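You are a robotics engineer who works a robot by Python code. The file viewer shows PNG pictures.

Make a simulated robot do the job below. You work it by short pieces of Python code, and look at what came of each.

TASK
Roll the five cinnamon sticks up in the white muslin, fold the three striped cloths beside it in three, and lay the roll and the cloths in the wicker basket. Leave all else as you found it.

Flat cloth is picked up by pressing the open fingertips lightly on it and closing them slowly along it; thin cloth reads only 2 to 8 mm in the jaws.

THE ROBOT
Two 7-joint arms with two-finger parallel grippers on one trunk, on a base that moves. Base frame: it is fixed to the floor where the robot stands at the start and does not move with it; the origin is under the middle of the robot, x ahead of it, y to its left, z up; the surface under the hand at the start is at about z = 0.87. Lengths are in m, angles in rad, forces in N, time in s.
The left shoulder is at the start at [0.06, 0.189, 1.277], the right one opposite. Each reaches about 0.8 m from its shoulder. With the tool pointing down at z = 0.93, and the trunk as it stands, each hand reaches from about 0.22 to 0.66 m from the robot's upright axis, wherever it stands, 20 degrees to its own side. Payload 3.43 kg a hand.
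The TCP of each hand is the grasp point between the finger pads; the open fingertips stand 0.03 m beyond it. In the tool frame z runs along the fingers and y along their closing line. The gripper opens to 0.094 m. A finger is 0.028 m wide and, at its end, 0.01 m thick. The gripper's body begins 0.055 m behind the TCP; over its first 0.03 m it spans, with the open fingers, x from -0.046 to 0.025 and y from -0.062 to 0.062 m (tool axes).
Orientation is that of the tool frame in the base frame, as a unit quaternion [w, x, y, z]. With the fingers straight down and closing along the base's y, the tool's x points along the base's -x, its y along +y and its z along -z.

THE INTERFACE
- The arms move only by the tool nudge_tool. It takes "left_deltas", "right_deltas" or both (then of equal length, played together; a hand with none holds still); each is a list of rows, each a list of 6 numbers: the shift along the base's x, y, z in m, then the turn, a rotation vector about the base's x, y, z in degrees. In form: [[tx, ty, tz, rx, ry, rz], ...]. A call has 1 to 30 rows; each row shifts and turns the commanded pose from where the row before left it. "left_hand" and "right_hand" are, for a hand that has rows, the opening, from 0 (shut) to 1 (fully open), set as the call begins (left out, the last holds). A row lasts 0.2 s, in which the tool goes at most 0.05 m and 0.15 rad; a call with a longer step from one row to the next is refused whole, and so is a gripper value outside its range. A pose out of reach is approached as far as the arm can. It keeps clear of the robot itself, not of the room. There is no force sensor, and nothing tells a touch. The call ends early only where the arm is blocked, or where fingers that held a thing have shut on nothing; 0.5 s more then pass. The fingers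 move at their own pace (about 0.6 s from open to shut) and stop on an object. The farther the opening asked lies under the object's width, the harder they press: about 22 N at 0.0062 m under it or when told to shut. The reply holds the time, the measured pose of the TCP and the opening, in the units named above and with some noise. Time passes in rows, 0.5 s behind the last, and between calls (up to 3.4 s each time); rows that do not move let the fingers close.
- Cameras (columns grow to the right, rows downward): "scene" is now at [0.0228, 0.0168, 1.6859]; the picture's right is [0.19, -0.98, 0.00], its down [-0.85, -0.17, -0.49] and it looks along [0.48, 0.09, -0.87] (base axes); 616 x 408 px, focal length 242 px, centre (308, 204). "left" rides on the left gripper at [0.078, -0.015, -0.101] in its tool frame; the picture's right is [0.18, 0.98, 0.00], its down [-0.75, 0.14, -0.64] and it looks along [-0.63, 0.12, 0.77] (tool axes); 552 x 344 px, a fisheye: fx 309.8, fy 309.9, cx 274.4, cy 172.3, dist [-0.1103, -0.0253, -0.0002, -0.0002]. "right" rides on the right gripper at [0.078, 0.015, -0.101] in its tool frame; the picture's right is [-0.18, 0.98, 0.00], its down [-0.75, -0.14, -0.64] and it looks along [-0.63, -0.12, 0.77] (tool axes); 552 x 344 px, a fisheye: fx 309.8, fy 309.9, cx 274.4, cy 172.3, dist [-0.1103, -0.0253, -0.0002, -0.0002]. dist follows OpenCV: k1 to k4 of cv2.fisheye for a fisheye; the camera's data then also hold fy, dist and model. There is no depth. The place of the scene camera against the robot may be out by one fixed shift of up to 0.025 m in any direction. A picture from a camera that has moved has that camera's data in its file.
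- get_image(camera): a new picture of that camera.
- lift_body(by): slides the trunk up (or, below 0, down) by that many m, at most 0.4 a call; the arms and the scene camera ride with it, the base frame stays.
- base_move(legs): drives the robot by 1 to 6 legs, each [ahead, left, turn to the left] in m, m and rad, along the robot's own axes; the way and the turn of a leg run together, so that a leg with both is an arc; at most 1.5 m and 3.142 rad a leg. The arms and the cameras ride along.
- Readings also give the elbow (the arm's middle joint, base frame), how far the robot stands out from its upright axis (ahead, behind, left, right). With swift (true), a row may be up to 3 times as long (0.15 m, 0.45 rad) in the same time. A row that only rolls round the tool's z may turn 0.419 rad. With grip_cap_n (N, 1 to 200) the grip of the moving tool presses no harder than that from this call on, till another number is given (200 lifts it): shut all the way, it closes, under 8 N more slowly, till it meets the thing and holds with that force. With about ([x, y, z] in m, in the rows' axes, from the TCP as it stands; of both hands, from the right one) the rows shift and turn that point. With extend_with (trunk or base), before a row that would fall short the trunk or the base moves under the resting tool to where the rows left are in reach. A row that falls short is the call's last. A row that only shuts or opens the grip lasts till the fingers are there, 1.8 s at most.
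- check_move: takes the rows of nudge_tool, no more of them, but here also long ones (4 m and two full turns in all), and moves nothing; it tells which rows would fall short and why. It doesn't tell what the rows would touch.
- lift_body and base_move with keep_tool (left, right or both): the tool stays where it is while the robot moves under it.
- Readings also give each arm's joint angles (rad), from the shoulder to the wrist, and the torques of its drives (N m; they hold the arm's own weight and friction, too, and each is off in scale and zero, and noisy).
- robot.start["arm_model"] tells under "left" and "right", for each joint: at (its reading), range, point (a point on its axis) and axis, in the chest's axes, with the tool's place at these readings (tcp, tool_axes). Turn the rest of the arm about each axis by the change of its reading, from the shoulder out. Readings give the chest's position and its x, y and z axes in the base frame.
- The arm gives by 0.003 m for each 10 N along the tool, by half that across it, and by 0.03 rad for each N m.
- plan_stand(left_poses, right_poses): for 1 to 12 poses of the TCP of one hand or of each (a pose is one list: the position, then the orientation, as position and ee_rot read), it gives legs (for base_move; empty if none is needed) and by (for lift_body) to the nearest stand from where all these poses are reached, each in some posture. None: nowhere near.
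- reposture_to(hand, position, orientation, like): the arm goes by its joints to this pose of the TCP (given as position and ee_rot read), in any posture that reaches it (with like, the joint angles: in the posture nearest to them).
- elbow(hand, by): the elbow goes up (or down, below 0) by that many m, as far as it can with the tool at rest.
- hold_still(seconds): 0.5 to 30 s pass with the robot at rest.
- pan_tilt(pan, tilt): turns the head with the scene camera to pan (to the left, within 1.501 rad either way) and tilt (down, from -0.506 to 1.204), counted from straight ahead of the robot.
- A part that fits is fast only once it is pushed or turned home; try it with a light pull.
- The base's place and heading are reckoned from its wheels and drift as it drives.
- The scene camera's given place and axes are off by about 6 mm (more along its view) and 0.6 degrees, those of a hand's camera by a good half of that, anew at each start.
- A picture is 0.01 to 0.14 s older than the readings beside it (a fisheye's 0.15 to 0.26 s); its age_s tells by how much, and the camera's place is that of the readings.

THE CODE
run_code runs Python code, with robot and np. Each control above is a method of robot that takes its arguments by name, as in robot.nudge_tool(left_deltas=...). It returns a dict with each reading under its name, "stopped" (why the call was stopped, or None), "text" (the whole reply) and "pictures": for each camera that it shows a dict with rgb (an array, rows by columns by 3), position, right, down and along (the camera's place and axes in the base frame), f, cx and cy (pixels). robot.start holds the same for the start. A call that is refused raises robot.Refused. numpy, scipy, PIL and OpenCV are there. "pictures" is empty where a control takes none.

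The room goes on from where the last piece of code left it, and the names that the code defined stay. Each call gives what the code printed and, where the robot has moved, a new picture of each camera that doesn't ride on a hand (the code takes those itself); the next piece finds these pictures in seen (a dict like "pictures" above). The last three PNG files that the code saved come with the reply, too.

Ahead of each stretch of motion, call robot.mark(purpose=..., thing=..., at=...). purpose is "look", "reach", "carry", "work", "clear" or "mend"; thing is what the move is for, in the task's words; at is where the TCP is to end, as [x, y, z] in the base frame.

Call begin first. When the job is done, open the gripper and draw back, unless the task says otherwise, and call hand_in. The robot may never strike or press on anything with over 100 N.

Request:
begin()

```text
The code runs in /workdir/runs/start0.
clock: 0.0
left_position: [0.4434, 0.2848, 1.0412]
left_ee_rot: [-0.003, -0.003, 1.0, -0.003]
left_opening: 0.094
left_joint angles: [0.246, 0.595, 0.363, 1.703, 0.007, 0.483, -0.244]
left_joint torques: [0.24, -12.25, -7.77, -4.45, -0.02, 0.08, 0.17]
left_elbow: [0.2921, 0.247, 1.472]
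right_position: [0.3459, -0.0417, 1.023]
right_ee_rot: [-0.004, -0.003, 1.0, -0.003]
right_opening: 0.094
right_joint angles: [-0.476, 0.468, 0.483, 1.943, -0.005, 0.255, 0.475]
right_joint torques: [-0.1, -9.73, -8.74, -1.97, 0.01, 0.05, 0.14]
right_elbow: [0.2561, -0.087, 1.4829]
trunk travel left (down, up): [-0.849, 0.141]
robot x, y, heading: [0.0039, -0.0004, 0.001]
stands out: [0.5, 0.23, 0.35, 0.28]
chest position: [0.0022, 0.0008, 1.2768]
chest axes: [[1.0, 0.0, -0.0017], [0.0, 1.0, -0.0008], [0.0017, 0.0008, 1.0]]
head pan, tilt: [0.19, 1.054]
at 0 s; pictures: scene
```

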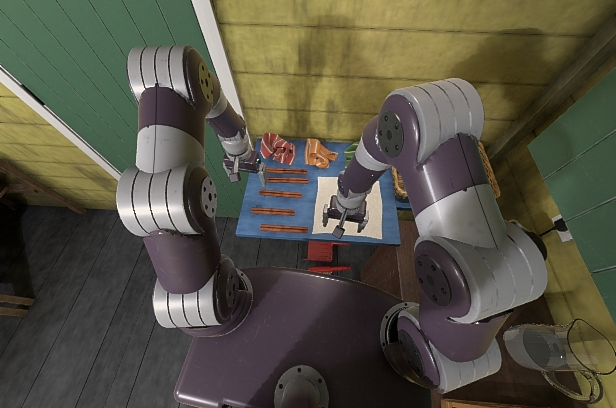

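```python
import numpy as np, cv2, os
from PIL import Image
print(robot.start.keys())
for k,v in robot.start.items():
    if k not in ('pictures','text'): print(k, v)
def save(p,name,scale=1,crop=None):
    im=Image.fromarray(p['rgb'] if isinstance(p,dict) else p)
    if crop: im=im.crop(crop)
    if scale!=1: im=im.resize((int(im.width*scale),int(im.height*scale)),Image.LANCZOS)
    im.save(name)
r=robot.get_image(camera='scene'); print(r.keys()); print(r['text'])
S=r['pictures']['scene']; print({k:v for k,v in S.items() if k!='rgb'})
L=robot.get_image(camera='left')['pictures']['left']
R=robot.get_image(camera='right')['pictures']['right']
print({k:v for k,v in L.items() if k!='rgb'})
print({k:v for k,v in R.items() if k!='rgb'})
save(S,'s.png',4,(210,110,520,290)); save(L,'l.png',2); save(R,'r.png',2)
```

```text
dict_keys(['stopped', 'text', 'clock', 'left_position', 'left_ee_rot', 'left_opening', 'left_joint angles', 'left_joint torques', 'left_elbow', 'right_position', 'right_ee_rot', 'right_opening', 'right_joint angles', 'right_joint torques', 'right_elbow', 'trunk travel left (down, up)', 'robot x, y, heading', 'stands out', 'chest position', 'chest axes', 'head pan, tilt', 'pictures', 'arm_model'])
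stopped None
clock 0.0
left_position [0.4434, 0.2848, 1.0412]
left_ee_rot [-0.003, -0.003, 1.0, -0.003]
left_opening 0.094
left_joint angles [0.246, 0.595, 0.363, 1.703, 0.007, 0.483, -0.244]
left_joint torques [0.24, -12.25, -7.77, -4.45, -0.02, 0.08, 0.17]
left_elbow [0.2921, 0.247, 1.472]
right_position [0.3459, -0.0417, 1.023]
right_ee_rot [-0.004, -0.003, 1.0, -0.003]
right_opening 0.094
right_joint angles [-0.476, 0.468, 0.483, 1.943, -0.005, 0.255, 0.475]
right_joint torques [-0.1, -9.73, -8.74, -1.97, 0.01, 0.05, 0.14]
right_elbow [0.2561, -0.087, 1.4829]
trunk travel left (down, up) [-0.849, 0.141]
robot x, y, heading [0.0039, -0.0004, 0.001]
stands out [0.5, 0.23, 0.35, 0.28]
chest position [0.0022, 0.0008, 1.2768]
chest axes [[1.0, 0.0, -0.0017], [0.0, 1.0, -0.0008], [0.0017, 0.0008, 1.0]]
head pan, tilt [0.19, 1.054]
arm_model {'left': {'at': [0.24574, 0.59533, 0.36303, 1.70396, 0.00611, 0.48398, -0.2447], 'range': [[-2.25147, 2.25147], [-0.31416, 2.70526], [-0.45379, 1.65806], [0.03491, 2.56563], [-2.86234, 2.86234], [-2.00713, 0.95993], [-3.00197, 3.00197]], 'point': [[0.058, 0.1879, -0.0993], [0.0578, 0.1878, 0.0007], [0.1439, 0.2094, 0.1323], [0.2892, 0.2458, 0.1954], [0.3578, 0.263, 0.1348], [0.4404, 0.2838, -0.0283], [0.4402, 0.2836, -0.0983]], 'axis': [[-0.0017, -0.0008, 1.0], [-0.2432, 0.97, 0.0004], [-0.2432, 0.97, 0.0004], [-0.2432, 0.97, 0.0004], [-0.4488, -0.1129, 0.8865], [-0.2485, 0.9686, -0.0025], [0.0022, 0.0031, 1.0]], 'slides': [False, False, False, False, False, False, False], 'tcp': [0.44, 0.2831, -0.2333], 'tool_axes': [[-1.0, -0.0066, 0.0022], [-0.0066, 1.0, -0.0031], [-0.0022, -0.0031, -1.0]]}, 'right': {'at': [-0.47647, 0.46757, 0.48433, 1.94185, -0.00559, 0.25464, 0.47508], 'range': [[-2.25147, 2.25147], [-0.31416, 2.70526], [-0.45379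, 1.65806], [0.03491, 2.56563], [-2.86234, 2.86234], [-2.00713, 0.95993], [-3.00197, 3.00197]], 'point': [[0.058, -0.1898, -0.0996], [0.0578, -0.1898, 0.0004], [0.1212, -0.1571, 0.1422], [0.2538, -0.0886, 0.2064], [0.3027, -0.0634, 0.1311], [0.3431, -0.0426, -0.0472], [0.3429, -0.0428, -0.1172]], 'axis': [[0.0017, 0.0008, -1.0], [-0.4587, 0.8886, -0.0001], [-0.4587, 0.8886, -0.0001], [-0.4587, 0.8886, -0.0001], [0.2197, 0.1133, -0.969], [-0.4635, 0.8861, -0.0015], [-0.0036, -0.0035, -1.0]], 'slides': [False, False, False, False, False, False, False], 'tcp': [0.3424, -0.0433, -0.2522], 'tool_axes': [[-1.0, -0.007, 0.0036], [-0.007, 1.0, -0.0035], [-0.0036, -0.0035, -1.0]]}}
dict_keys(['stopped', 'text', 'taken', 'pictures'])
taken
{'position': array([0.0228, 0.0168, 1.6859]), 'right': array([ 1.899e-01, -9.818e-01,  5.000e-04]), 'down': array([-0.8545, -0.1655, -0.4924]), 'along': array([ 0.4836,  0.0931, -0.8703]), 'f': 242.4, 'cx': 308.0, 'cy': 204.0, 'age_s': 0.024}
{'position': array([0.3656, 0.2705, 1.1429]), 'right': array([-0.1917,  0.9815, -0.0041]), 'down': array([0.7568, 0.1504, 0.636 ]), 'along': array([ 0.6249,  0.1188, -0.7717]), 'f': 309.8, 'cx': 274.4, 'cy': 172.3, 'fy': 309.9, 'dist': array([-0.1103, -0.0253, -0.0002, -0.0002]), 'model': 'fisheye', 'age_s': 0.257}
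{'position': array([ 0.2701, -0.0264,  1.1255]), 'right': array([ 0.176 ,  0.9843, -0.0072]), 'down': array([ 0.7602, -0.1313,  0.6363]), 'along': array([ 0.6254, -0.1174, -0.7714]), 'f': 309.8, 'cx': 274.4, 'cy': 172.3, 'fy': 309.9, 'dist': array([-0.1103, -0.0253, -0.0002, -0.0002]), 'model': 'fisheye', 'age_s': 0.205}
at 0 s; pictures: s.png, l.png, r.png
```

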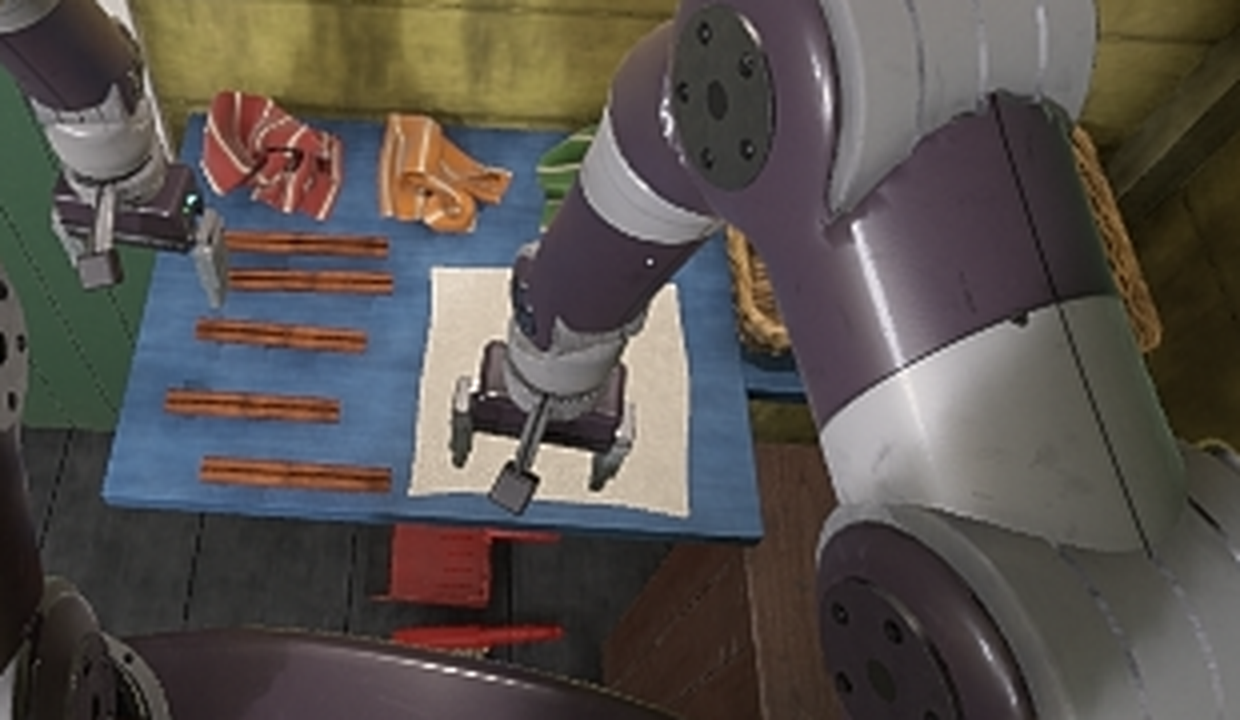

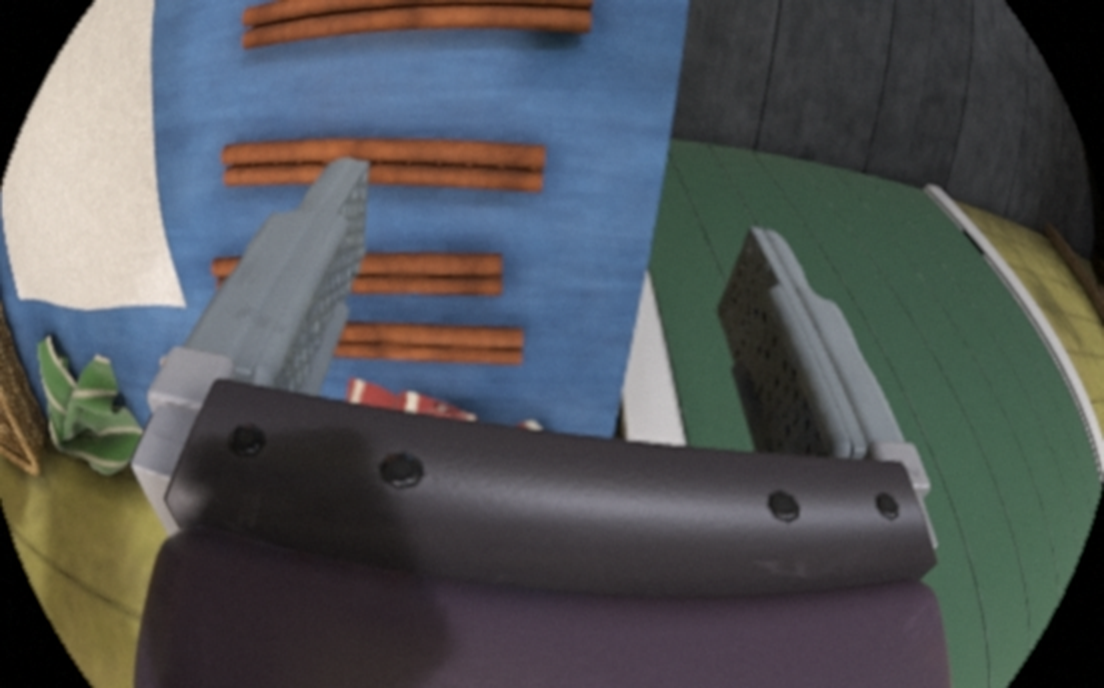

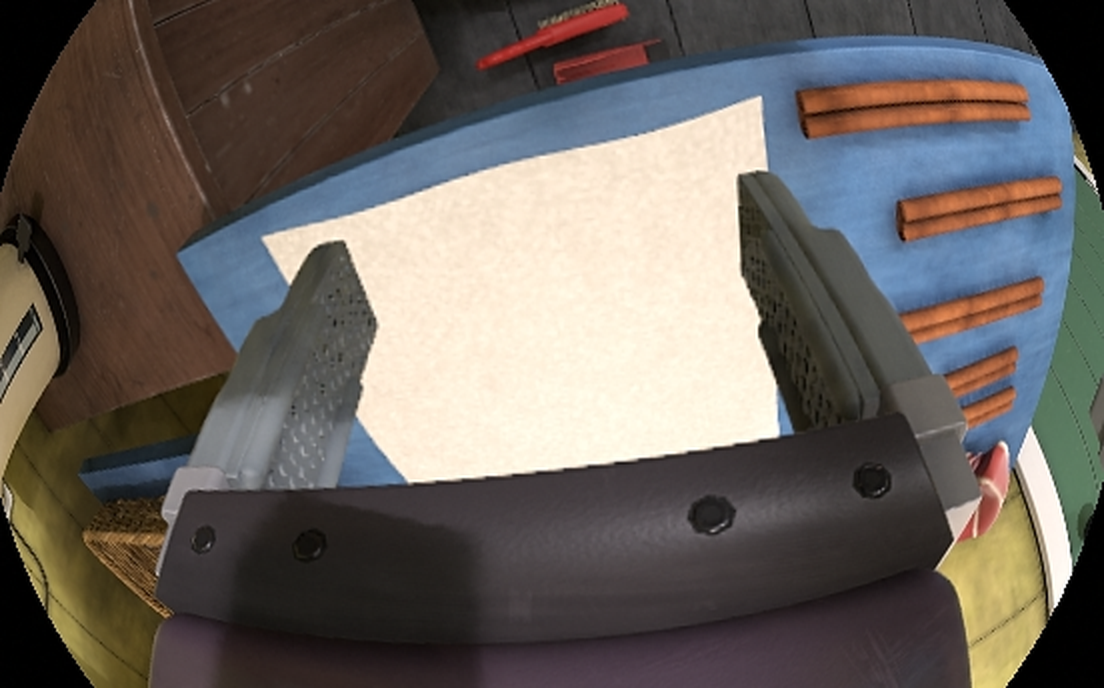

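```python
from PIL import ImageDraw
def proj(p,P):
    P=np.asarray(P,float); d=P-p['position']
    x=d@p['right']; y=d@p['down']; z=d@p['along']
    if p.get('model')=='fisheye':
        r=np.hypot(x,y); th=np.arctan2(r,z); k=p['dist']
        td=th*(1+k[0]*th**2+k[1]*th**4+k[2]*th**6+k[3]*th**8)
        s=td/np.maximum(r,1e-9)
        u=p['cx']+p['f']*x*s; v=p['cy']+p['fy']*y*s
        bad=th>1.25
    else:
        u=p['cx']+p['f']*x/z; v=p['cy']+p['f']*y/z; bad=z<=0.01
    u=np.where(bad,-1e4,u); v=np.where(bad,-1e4,v)
    return np.stack([u,v],-1)
def ray(p,u,v):
    if p.get('model')=='fisheye':
        a=(u-p['cx'])/p['f']; b=(v-p['cy'])/p['fy']; td=np.hypot(a,b); k=p['dist']; th=td
        for i in range(30):
            f=th*(1+k[0]*th**2+k[1]*th**4+k[2]*th**6+k[3]*th**8)-td
            df=1+3*k[0]*th**2+5*k[1]*th**4+7*k[2]*th**6+9*k[3]*th**8
            th-=f/df
        s=np.sin(th)/max(td,1e-9); d=a*s*p['right']+b*s*p['down']+np.cos(th)*p['along']
    else:
        d=(u-p['cx'])/p['f']*p['right']+(v-p['cy'])/p['f']*p['down']+p['along']
    return d/np.linalg.norm(d)
def onz(p,u,v,z):
    d=ray(p,u,v); t=(z-p['position'][2])/d[2]; return p['position']+t*d
def tri(obs):
    A=np.zeros((3,3)); b=np.zeros(3)
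    for p,u,v in obs:
        d=ray(p,u,v); M=np.eye(3)-np.outer(d,d); A+=M; b+=M@p['position']
    X=np.linalg.solve(A,b)
    res=[np.linalg.norm(np.cross(X-p['position'],ray(p,u,v))) for p,u,v in obs]
    return X,np.round(res,4)
def ortho(p,z,xr=(0.2,0.8),yr=(-0.55,0.35),res=0.00075,grid=0.05,name=None):
    xs=np.arange(xr[1],xr[0],-res); ys=np.arange(yr[1],yr[0],-res)
    X,Y=np.meshgrid(xs,ys,indexing='ij'); P=np.stack([X,Y,np.full_like(X,z)],-1)
    uv=proj(p,P).astype(np.float32)
    im=cv2.remap(p['rgb'],uv[...,0],uv[...,1],cv2.INTER_CUBIC)
    I=Image.fromarray(im)
    if grid:
        D=ImageDraw.Draw(I,'RGBA')
        for x in np.arange(np.ceil(xr[0]/grid)*grid,xr[1],grid):
            r=(xr[1]-x)/res; D.line([(0,r),(I.width,r)],fill=(255,255,255,60)); D.text((2,r),f'{x:.2f}',fill=(255,255,0,255))
        for y in np.arange(np.ceil(yr[0]/grid)*grid,yr[1],grid):
            c=(yr[1]-y)/res; D.line([(c,0),(c,I.height)],fill=(255,255,255,60)); D.text((c+2,2),f'{y:.2f}',fill=(255,255,0,255))
    if name: I.save(name)
    return I
S0,L0,R0=S,L,R
# muslin corners
print(tri([(S,210+411/4,110+496/4),(R,762/2,96/2)]))
print(tri([(S,210+689/4,110+515/4),(R,262/2,237/2)]))
print(tri([(S,210+432/4,110+268/4),(L,185/2,306/2)]))
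print(tri([(S,210+677/4,110+285/4),(L,18/2,298/2)]))
print('table corner',tri([(S,210+763/4,110+538/4),(R,178/2,256/2)]))
ortho(S,0.87,name='a.png'); ortho(L,0.87,name='b.png'); ortho(R,0.87,name='c.png')
```

```text
(array([0.36496355, 0.06399753, 0.84155516]), array([0.0037, 0.0037]))
(array([ 0.36558878, -0.17360621,  0.910247  ]), array([0.0027, 0.0027]))
(array([0.59158036, 0.08547072, 0.88757109]), array([0.0045, 0.0045]))
(array([ 0.61957595, -0.15813698,  0.88472521]), array([0.0046, 0.0046]))
table corner (array([ 0.36497837, -0.24022634,  0.89658446]), array([0.0005, 0.0005]))
at 0 s; pictures: a.png, b.png, c.png
```

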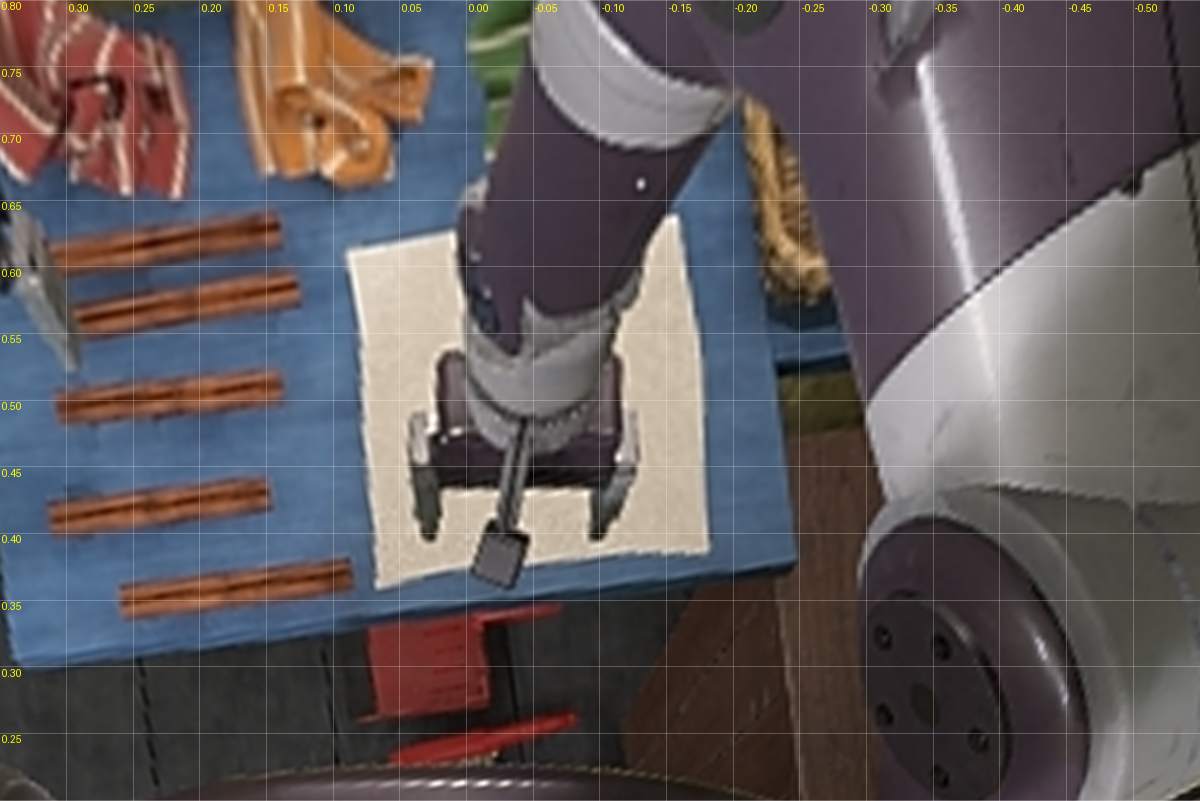

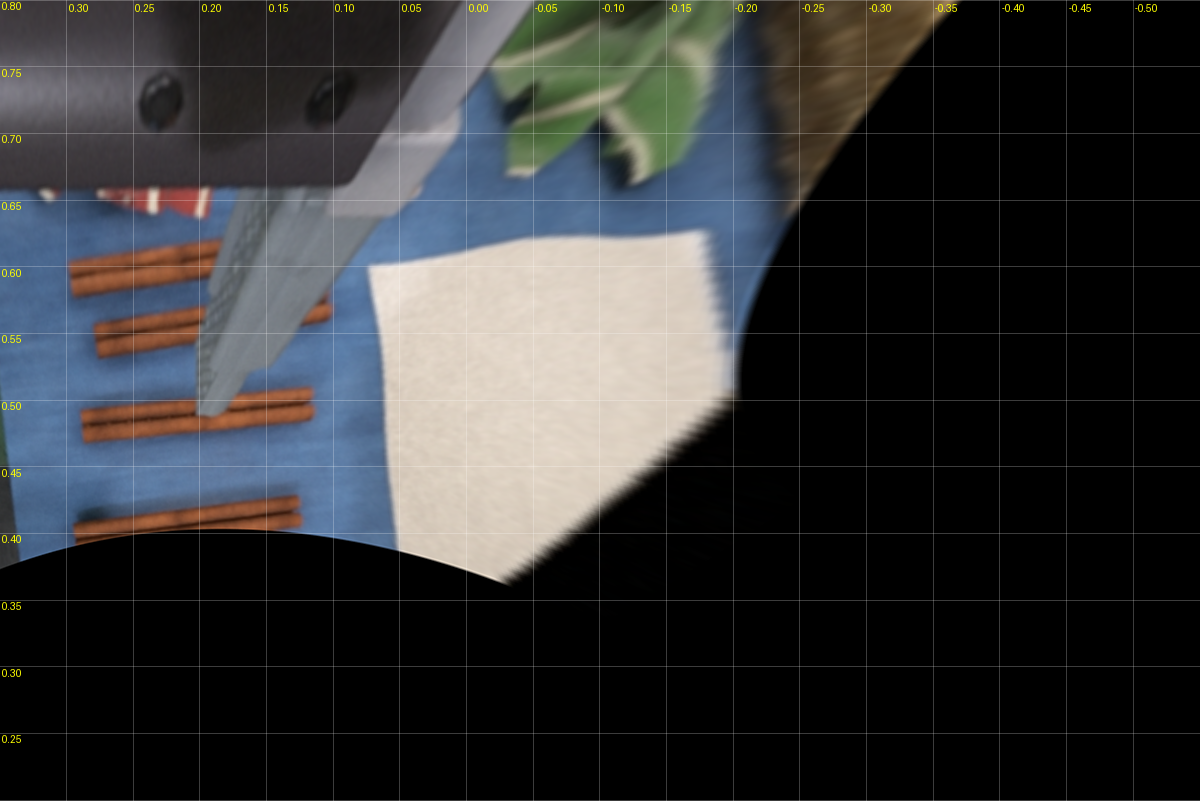

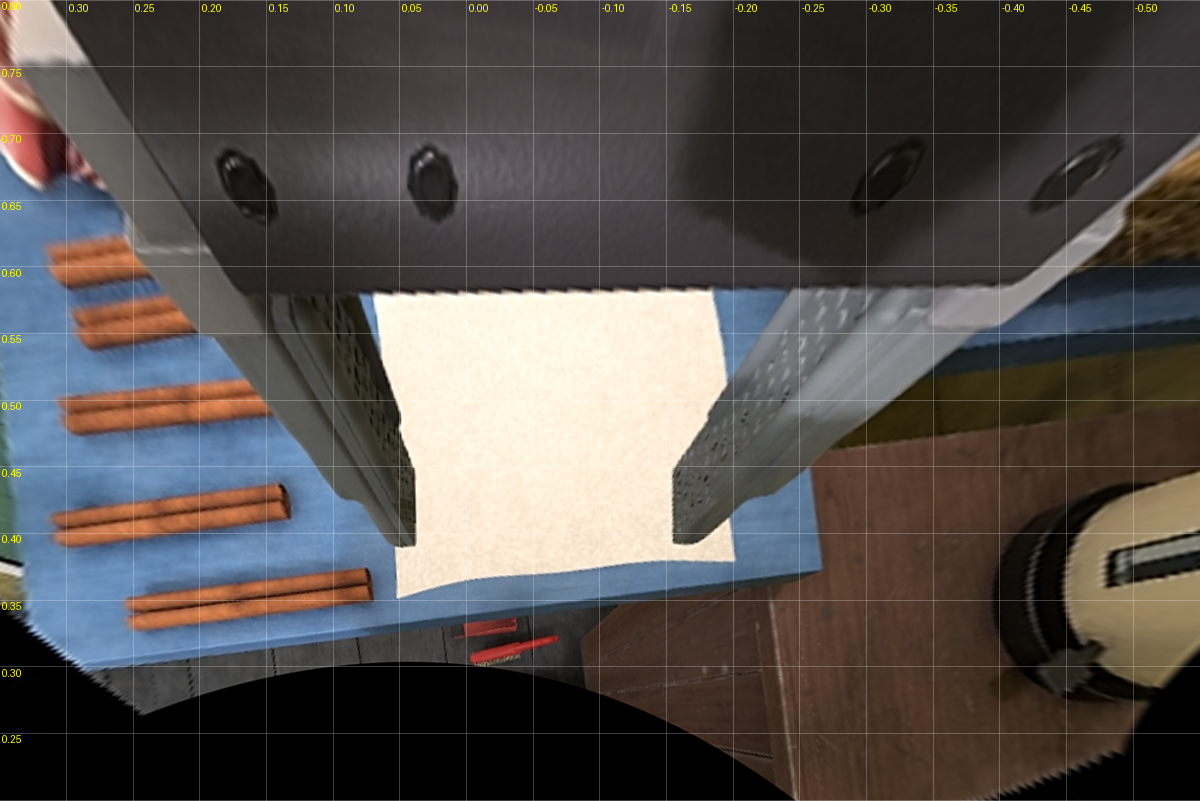

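```python
def avg(cam,n=6):
    ps=[robot.get_image(camera=cam)['pictures'][cam] for i in range(n)]
    p=dict(ps[-1]); p['rgb']=np.mean([q['rgb'].astype(float) for q in ps],0).round().astype(np.uint8)
    for k in ('position','right','down','along'): p[k]=np.mean([q[k] for q in ps],0)
    return p
S0=avg('scene');L0=avg('left');R0=avg('right')
def zoom(p,crop,sc,name,step=10):
    im=Image.fromarray(p['rgb']).crop(crop); im=im.resize((im.width*sc,im.height*sc),Image.BICUBIC)
    D=ImageDraw.Draw(im,'RGBA')
    for u in range((crop[0]//step+1)*step,crop[2],step):
        c=(u-crop[0]+0.5)*sc; D.line([(c,0),(c,8)],fill=(255,255,0,255)); D.text((c+2,8),str(u),fill=(255,255,0,255))
    for v in range((crop[1]//step+1)*step,crop[3],step):
        c=(v-crop[1]+0.5)*sc; D.line([(0,c),(8,c)],fill=(255,255,0,255)); D.text((10,c-4),str(v),fill=(255,255,0,255))
    im.save(name); return im
zoom(R0,(370,20,552,230),5,'a.png'); zoom(L0,(80,0,320,220),5,'b.png'); zoom(S0,(245,120,400,250),8,'c.png')
```

```text
at 0 s; pictures: a.png, b.png, c.png
```

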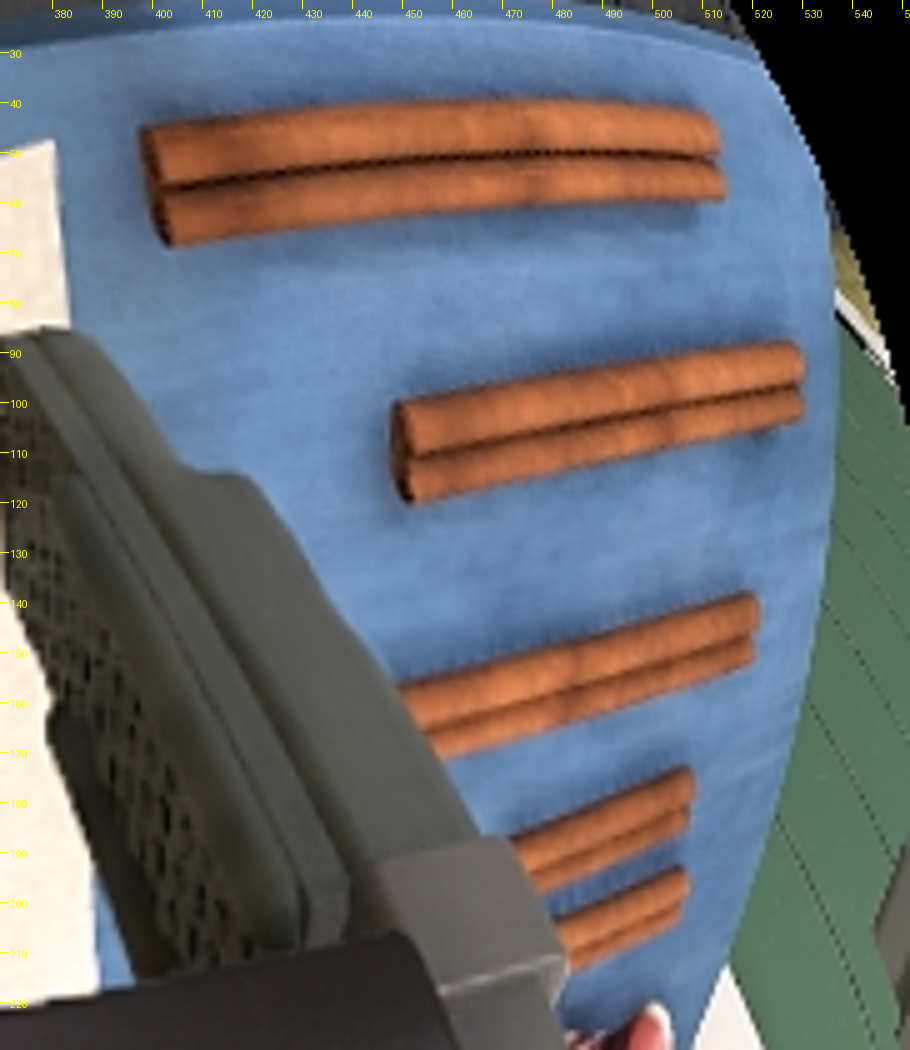

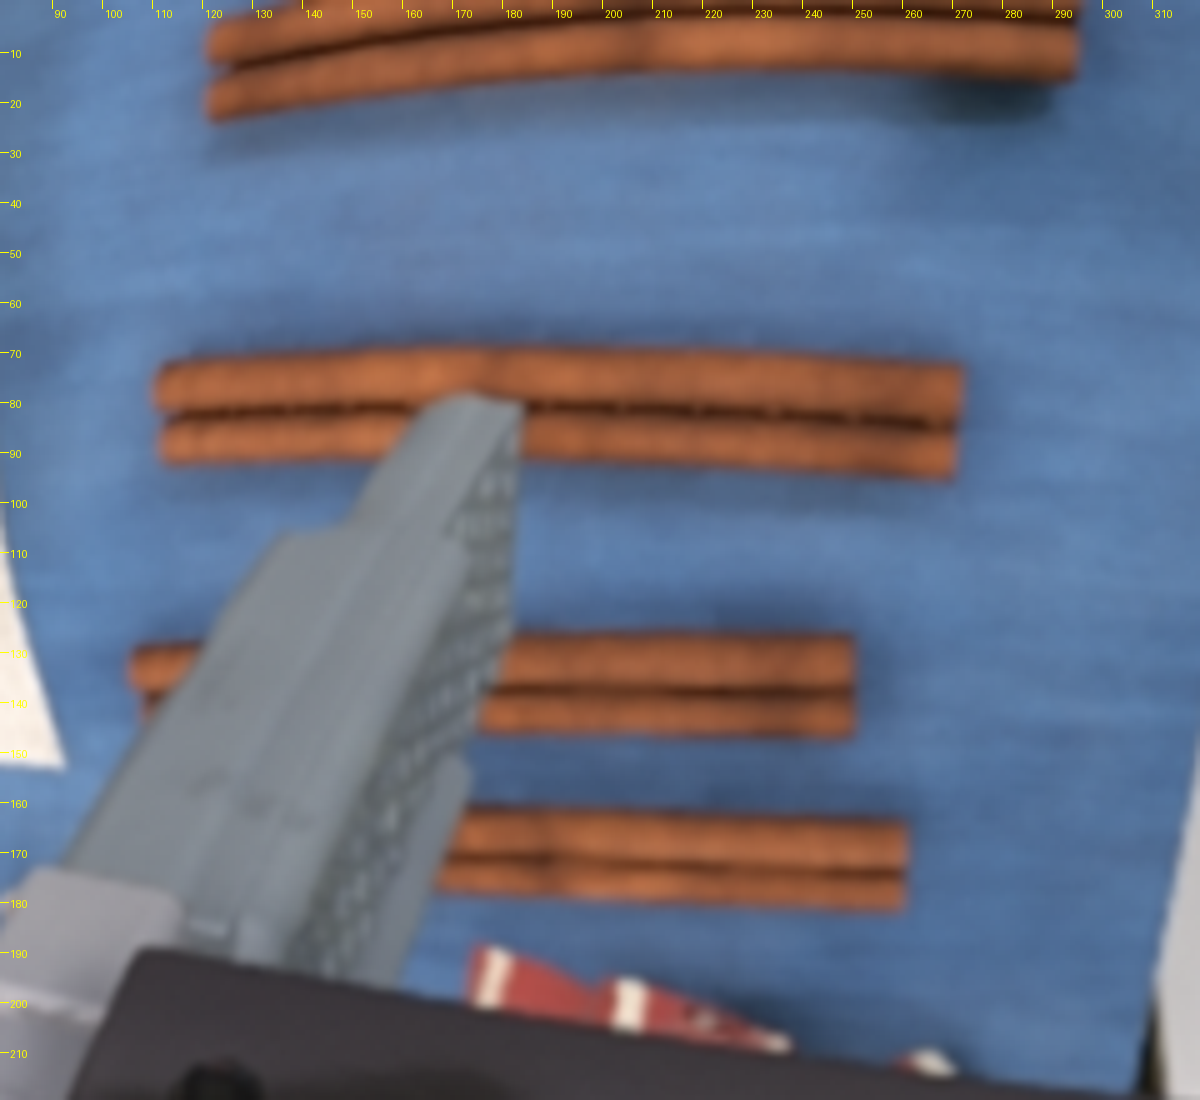

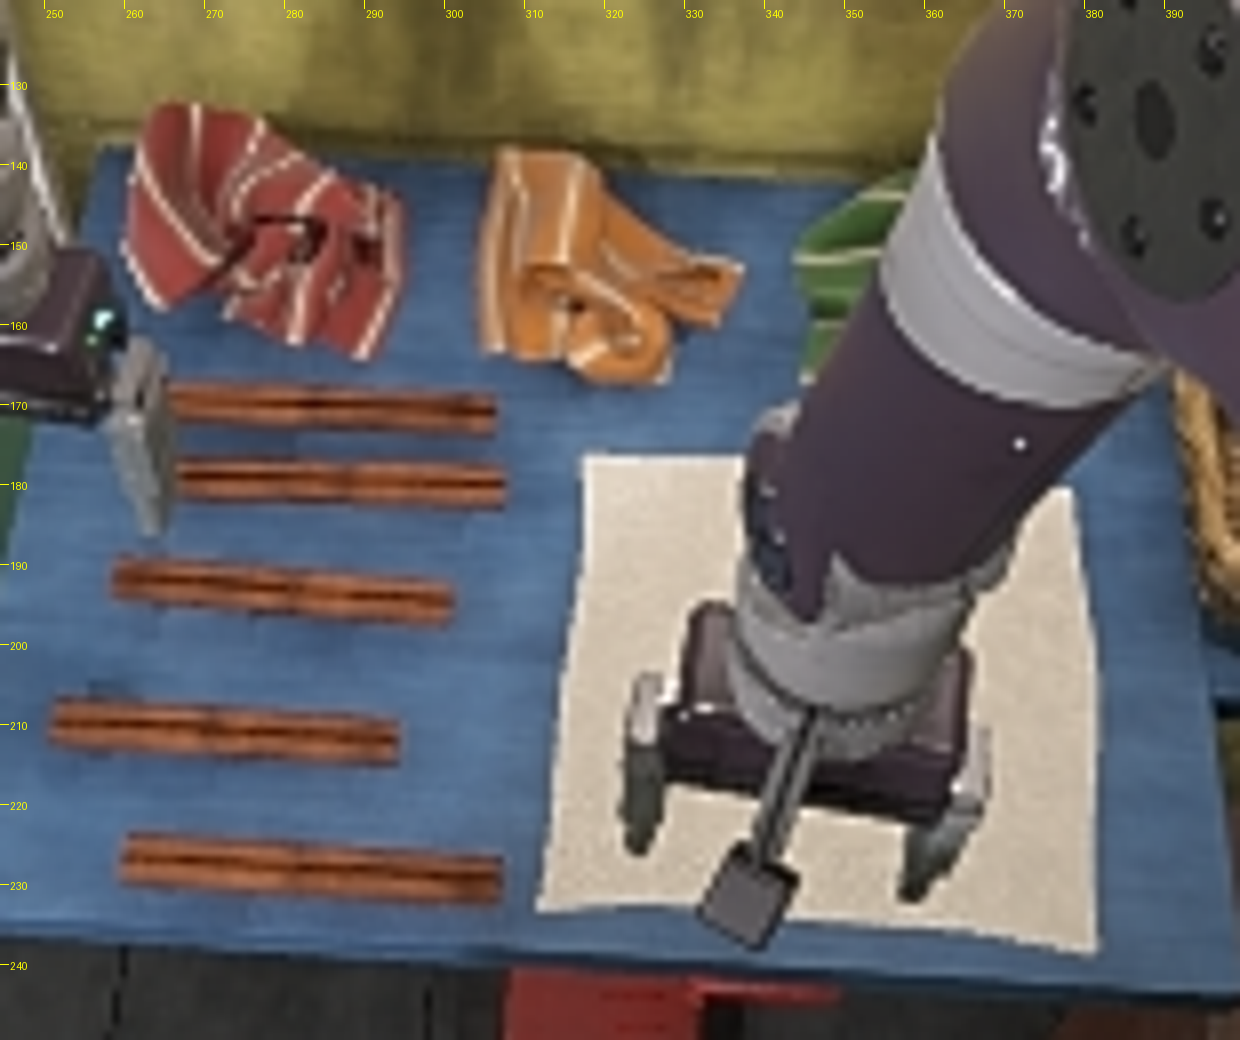

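```python
print('s2 left end',tri([(R0,529.5,96.5),(L0,295,3)]))
print('s2 right end',tri([(R0,452,110.5),(L0,121.5,14)]))
print('s3 left end',tri([(R0,520,146.5),(L0,271,84.5)]))
print('s4 left end',tri([(R0,507.5,180),(L0,250,138)]))
print('s5 left end',tri([(R0,506.5,199),(L0,260.5,174)]))
z=0.879
for nm,p,a,b in [('s1',R0,(401,57),(513,51)),('s2',R0,(452,110.5),(529.5,96.5)),('s2',L0,(121.5,14),(295,3)),('s3',L0,(111.5,83),(271,84.5)),('s4',L0,(107,138),(250,138)),('s5',L0,(168,171),(260.5,174)),
   ('S1',S0,(307,229.5),(259.7,226.5)),('S2',S0,(294,212),(251,209.5)),('S3',S0,(301,195),(258.5,191.5)),('S4',S0,(307.5,180),(267,178.5)),('S5',S0,(306.3,171),(265.5,169.5))]:
    A=onz(p,*a,z);B=onz(p,*b,z); print(nm,A.round(4),B.round(4),((A+B)/2).round(4),np.linalg.norm(A-B).round(4),np.degrees(np.arctan2(-(B-A)[0],(B-A)[1])).round(1))
print('width',onz(L0,220,70,0.876)-onz(L0,220,92,0.876))
r=robot.check_move(left_deltas=[[-0.09,-0.12,-0.135,0,0,-84],[0.25,0.05,0,0,0,0],[-0.1,-0.28,0.03,0,0,0],[0.15,0,0,0,0,0]])
print(r['text'])
r=robot.check_move(right_deltas=[[0.1,-0.25,0.1,0,0,0],[0.25,0.2,-0.2,0,0,0]])
print(r['text'])
save(S0,'a.png',2)
```

```text
s2 left end (array([0.39534853, 0.29179332, 0.88176668]), array([0.002, 0.002]))
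s2 right end (array([0.41598581, 0.13151986, 0.88226551]), array([0.0011, 0.0011]))
s3 left end (array([0.4785768 , 0.28718794, 0.88062139]), array([0.0022, 0.0022]))
s4 left end (array([0.54037243, 0.27751823, 0.88082734]), array([0.0017, 0.0017]))
s5 left end (array([0.58451309, 0.29585439, 0.88155493]), array([0.0015, 0.0015]))
s1 [0.3586 0.07   0.879 ] [0.3369 0.2424 0.879 ] [0.3478 0.1562 0.879 ] 0.1737 7.2
s2 [0.4192 0.1335 0.879 ] [0.3988 0.2949 0.879 ] [0.409  0.2142 0.879 ] 0.1627 7.2
s2 [0.4155 0.1303 0.879 ] [0.3937 0.2927 0.879 ] [0.4046 0.2115 0.879 ] 0.1638 7.7
s3 [0.494  0.1212 0.879 ] [0.477 0.288 0.879] [0.4855 0.2046 0.879 ] 0.1676 5.8
s4 [0.5664 0.1086 0.879 ] [0.5397 0.278  0.879 ] [0.5531 0.1933 0.879 ] 0.1715 9.0
s5 [0.6015 0.1892 0.879 ] [0.5847 0.2965 0.879 ] [0.5931 0.2428 0.879 ] 0.1086 8.9
S1 [0.3666 0.0866 0.879 ] [0.3456 0.2576 0.879 ] [0.3561 0.1721 0.879 ] 0.1723 7.0
S2 [0.4273 0.1482 0.879 ] [0.4068 0.3099 0.879 ] [0.417 0.229 0.879] 0.163 7.2
S3 [0.5056 0.1376 0.879 ] [0.4896 0.3053 0.879 ] [0.4976 0.2215 0.879 ] 0.1684 5.5
S4 [0.5805 0.1263 0.879 ] [0.5564 0.2894 0.879 ] [0.5685 0.2079 0.879 ] 0.1649 8.4
S5 [0.6241 0.1399 0.879 ] [0.5994 0.308  0.879 ] [0.6118 0.2239 0.879 ] 0.1699 8.3
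width [-0.02306723 -0.00280223  0.        ]
left hand would fall short: row 3, 4 (row 3: the arm would meet the other arm; short by 0.022 m and 0.0 rad; no clear posture reaches the last pose from here; it does with the base 0.141 m ahead and -0.141 to the left; with extend_with the robot looks for a place from which the rows are in reach)
right hand would fall short: row 2 (row 2: joint 6 at its end (1 is at the shoulder); short by 0.116 m and 0.0 rad; no clear posture reaches the last pose from here; it does with the base 0.2 m ahead and 0.0 to the left; with extend_with the robot looks for a place from which the rows are in reach)
at 0 s; pictures: scene, a.png
```

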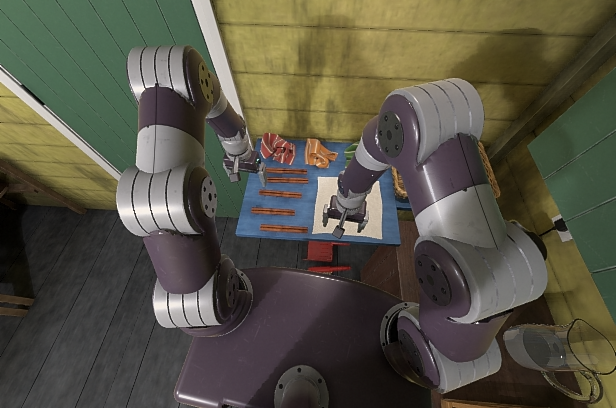

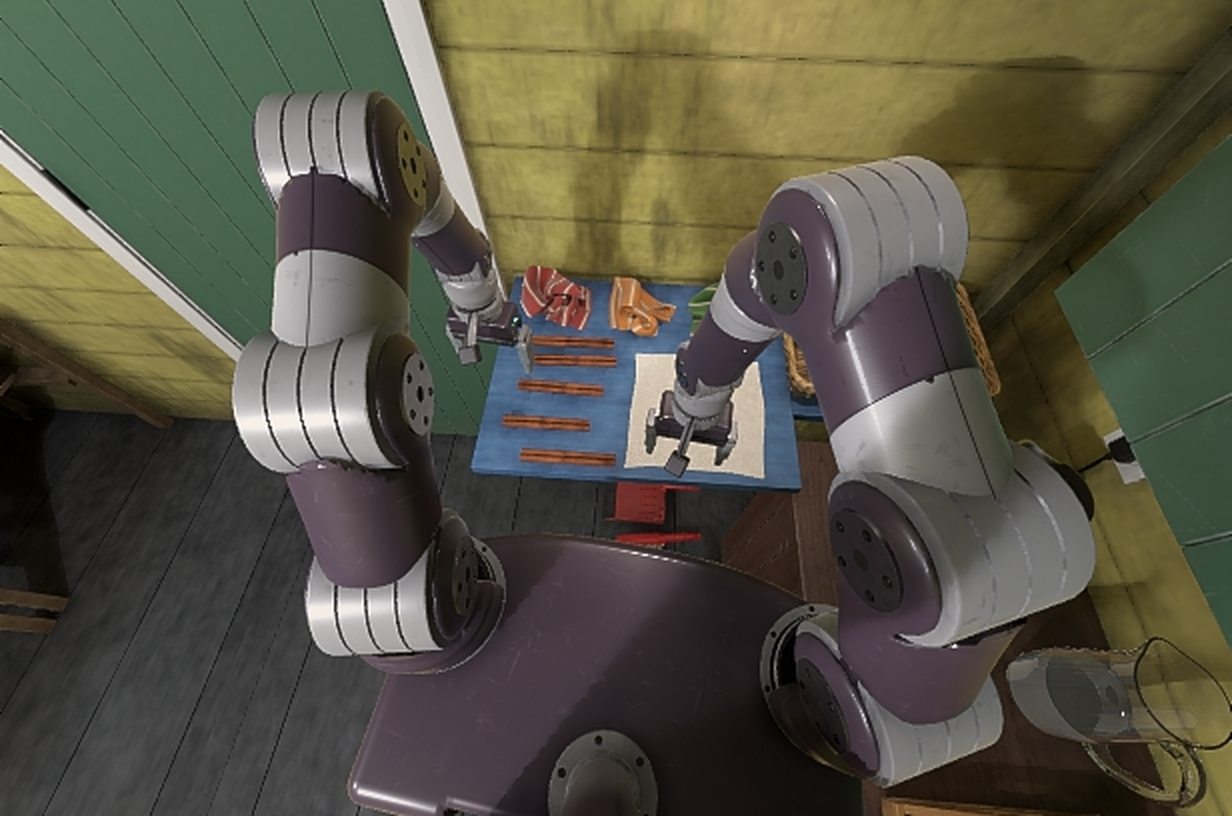

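```python
from scipy.spatial.transform import Rotation as Rot, Slerp
D0=np.array([[-1,0,0],[0,1,0],[0,0,-1.]])
def q2R(q): return Rot.from_quat([q[1],q[2],q[3],q[0]])
def R2q(R):
    q=R.as_quat(); return [q[3],q[0],q[1],q[2]]
ST={'last':robot.start}
CMD={}
def sync(r=None,hands=('left','right')):
    r=r or ST['last']
    for h in hands: CMD[h]=(np.array(r[h+'_position'],float),q2R(r[h+'_ee_rot']))
sync()
def show(r):
    ST['last']=r
    print('t',r['clock'],'stopped',r['stopped'])
    for h in ('left','right'):
        p=np.array(r[h+'_position']); e=(q2R(r[h+'_ee_rot'])*CMD[h][1].inv()).as_rotvec(degrees=True)
        print(h,p,'err mm',((p-CMD[h][0])*1000).round(1),'deg',e.round(1),'open',r[h+'_opening'],'q',np.round(r[h+'_joint angles'],2),'tau',r[h+'_joint torques'])
print(robot.plan_stand(left_poses=[[0.35,0.16,0.9,0,0,1,0],[0.70,0.25,0.9,0,0,1,0]],right_poses=[[0.38,-0.18,0.9,0,0,1,0],[0.70,-0.07,0.9,0,0,1,0],[0.7,-0.35,0.93,0,0,1,0]])['text'])
robot.mark(purpose='reach',thing='cinnamon sticks',at=[0.485,0.205,0.90])
r=robot.base_move(legs=[[0.12,0.025,0.11]])
print(r['text']); sync(r); ST['last']=r
```

```text
legs: [[0.15, 0.0, 0.0]]
by: 0.0
clock: 1.7
left_position: [0.5291, 0.3625, 1.0402]
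left_ee_rot: [-0.004, -0.056, 0.998, -0.003]
left_opening: 0.094
left_joint angles: [0.246, 0.597, 0.361, 1.702, 0.007, 0.487, -0.246]
left_joint torques: [0.46, -12.56, -7.5, -4.55, 0.04, 0.08, 0.11]
left_elbow: [0.38, 0.308, 1.471]
right_position: [0.466, 0.0274, 1.0221]
right_ee_rot: [-0.005, -0.056, 0.998, -0.004]
right_opening: 0.094
right_joint angles: [-0.476, 0.469, 0.483, 1.939, -0.005, 0.257, 0.475]
right_joint torques: [0.09, -9.89, -8.29, -1.97, 0.03, -0.03, 0.12]
right_elbow: [0.3809, -0.028, 1.4819]
trunk travel left (down, up): [-0.849, 0.141]
robot x, y, heading: [0.1165, 0.0321, 0.107]
stands out: [0.5, 0.25, 0.35, 0.28]
chest position: [0.1202, 0.034, 1.2768]
chest axes: [[0.9945, 0.105, -0.0035], [-0.105, 0.9945, -0.0012], [0.0033, 0.0016, 1.0]]
head pan, tilt: [0.19, 1.054]
at 2 s; pictures: scene
```

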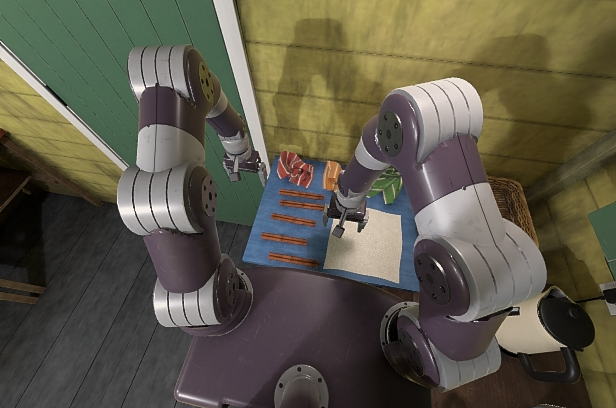

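```python
TH=np.radians(6.5); RT=Rot.from_euler('z',TH)
def toT(P): return RT.inv().apply(P)
def toB(P): return RT.apply(P)
SOFF=np.array([-0.010,-0.016,0.0])
def cam(c,n=5):
    p=avg(c,n)
    if c=='scene': p['position']=p['position']+SOFF
    for k in ('position','right','down','along'): p[k]=toT(p[k])
    return p
def orth(p,z=0.872,xr=(0.3,0.9),yr=(-0.6,0.3),res=0.00075,name='a.png',grid=0.05): return ortho(p,z,xr,yr,res,grid,name)
S1=cam('scene');L1=cam('left');R1=cam('right')
orth(S1,name='a.png');orth(L1,name='b.png',z=0.879,yr=(-0.3,0.4));orth(R1,name='c.png',z=0.879,yr=(-0.45,0.35))
for h in CMD: print(h,toT(CMD[h][0]))
```

```text
left [0.56673503 0.30027398 1.0402    ]
right [ 0.46610625 -0.02552883  1.0221    ]
at 2 s; pictures: a.png, b.png, c.png
```

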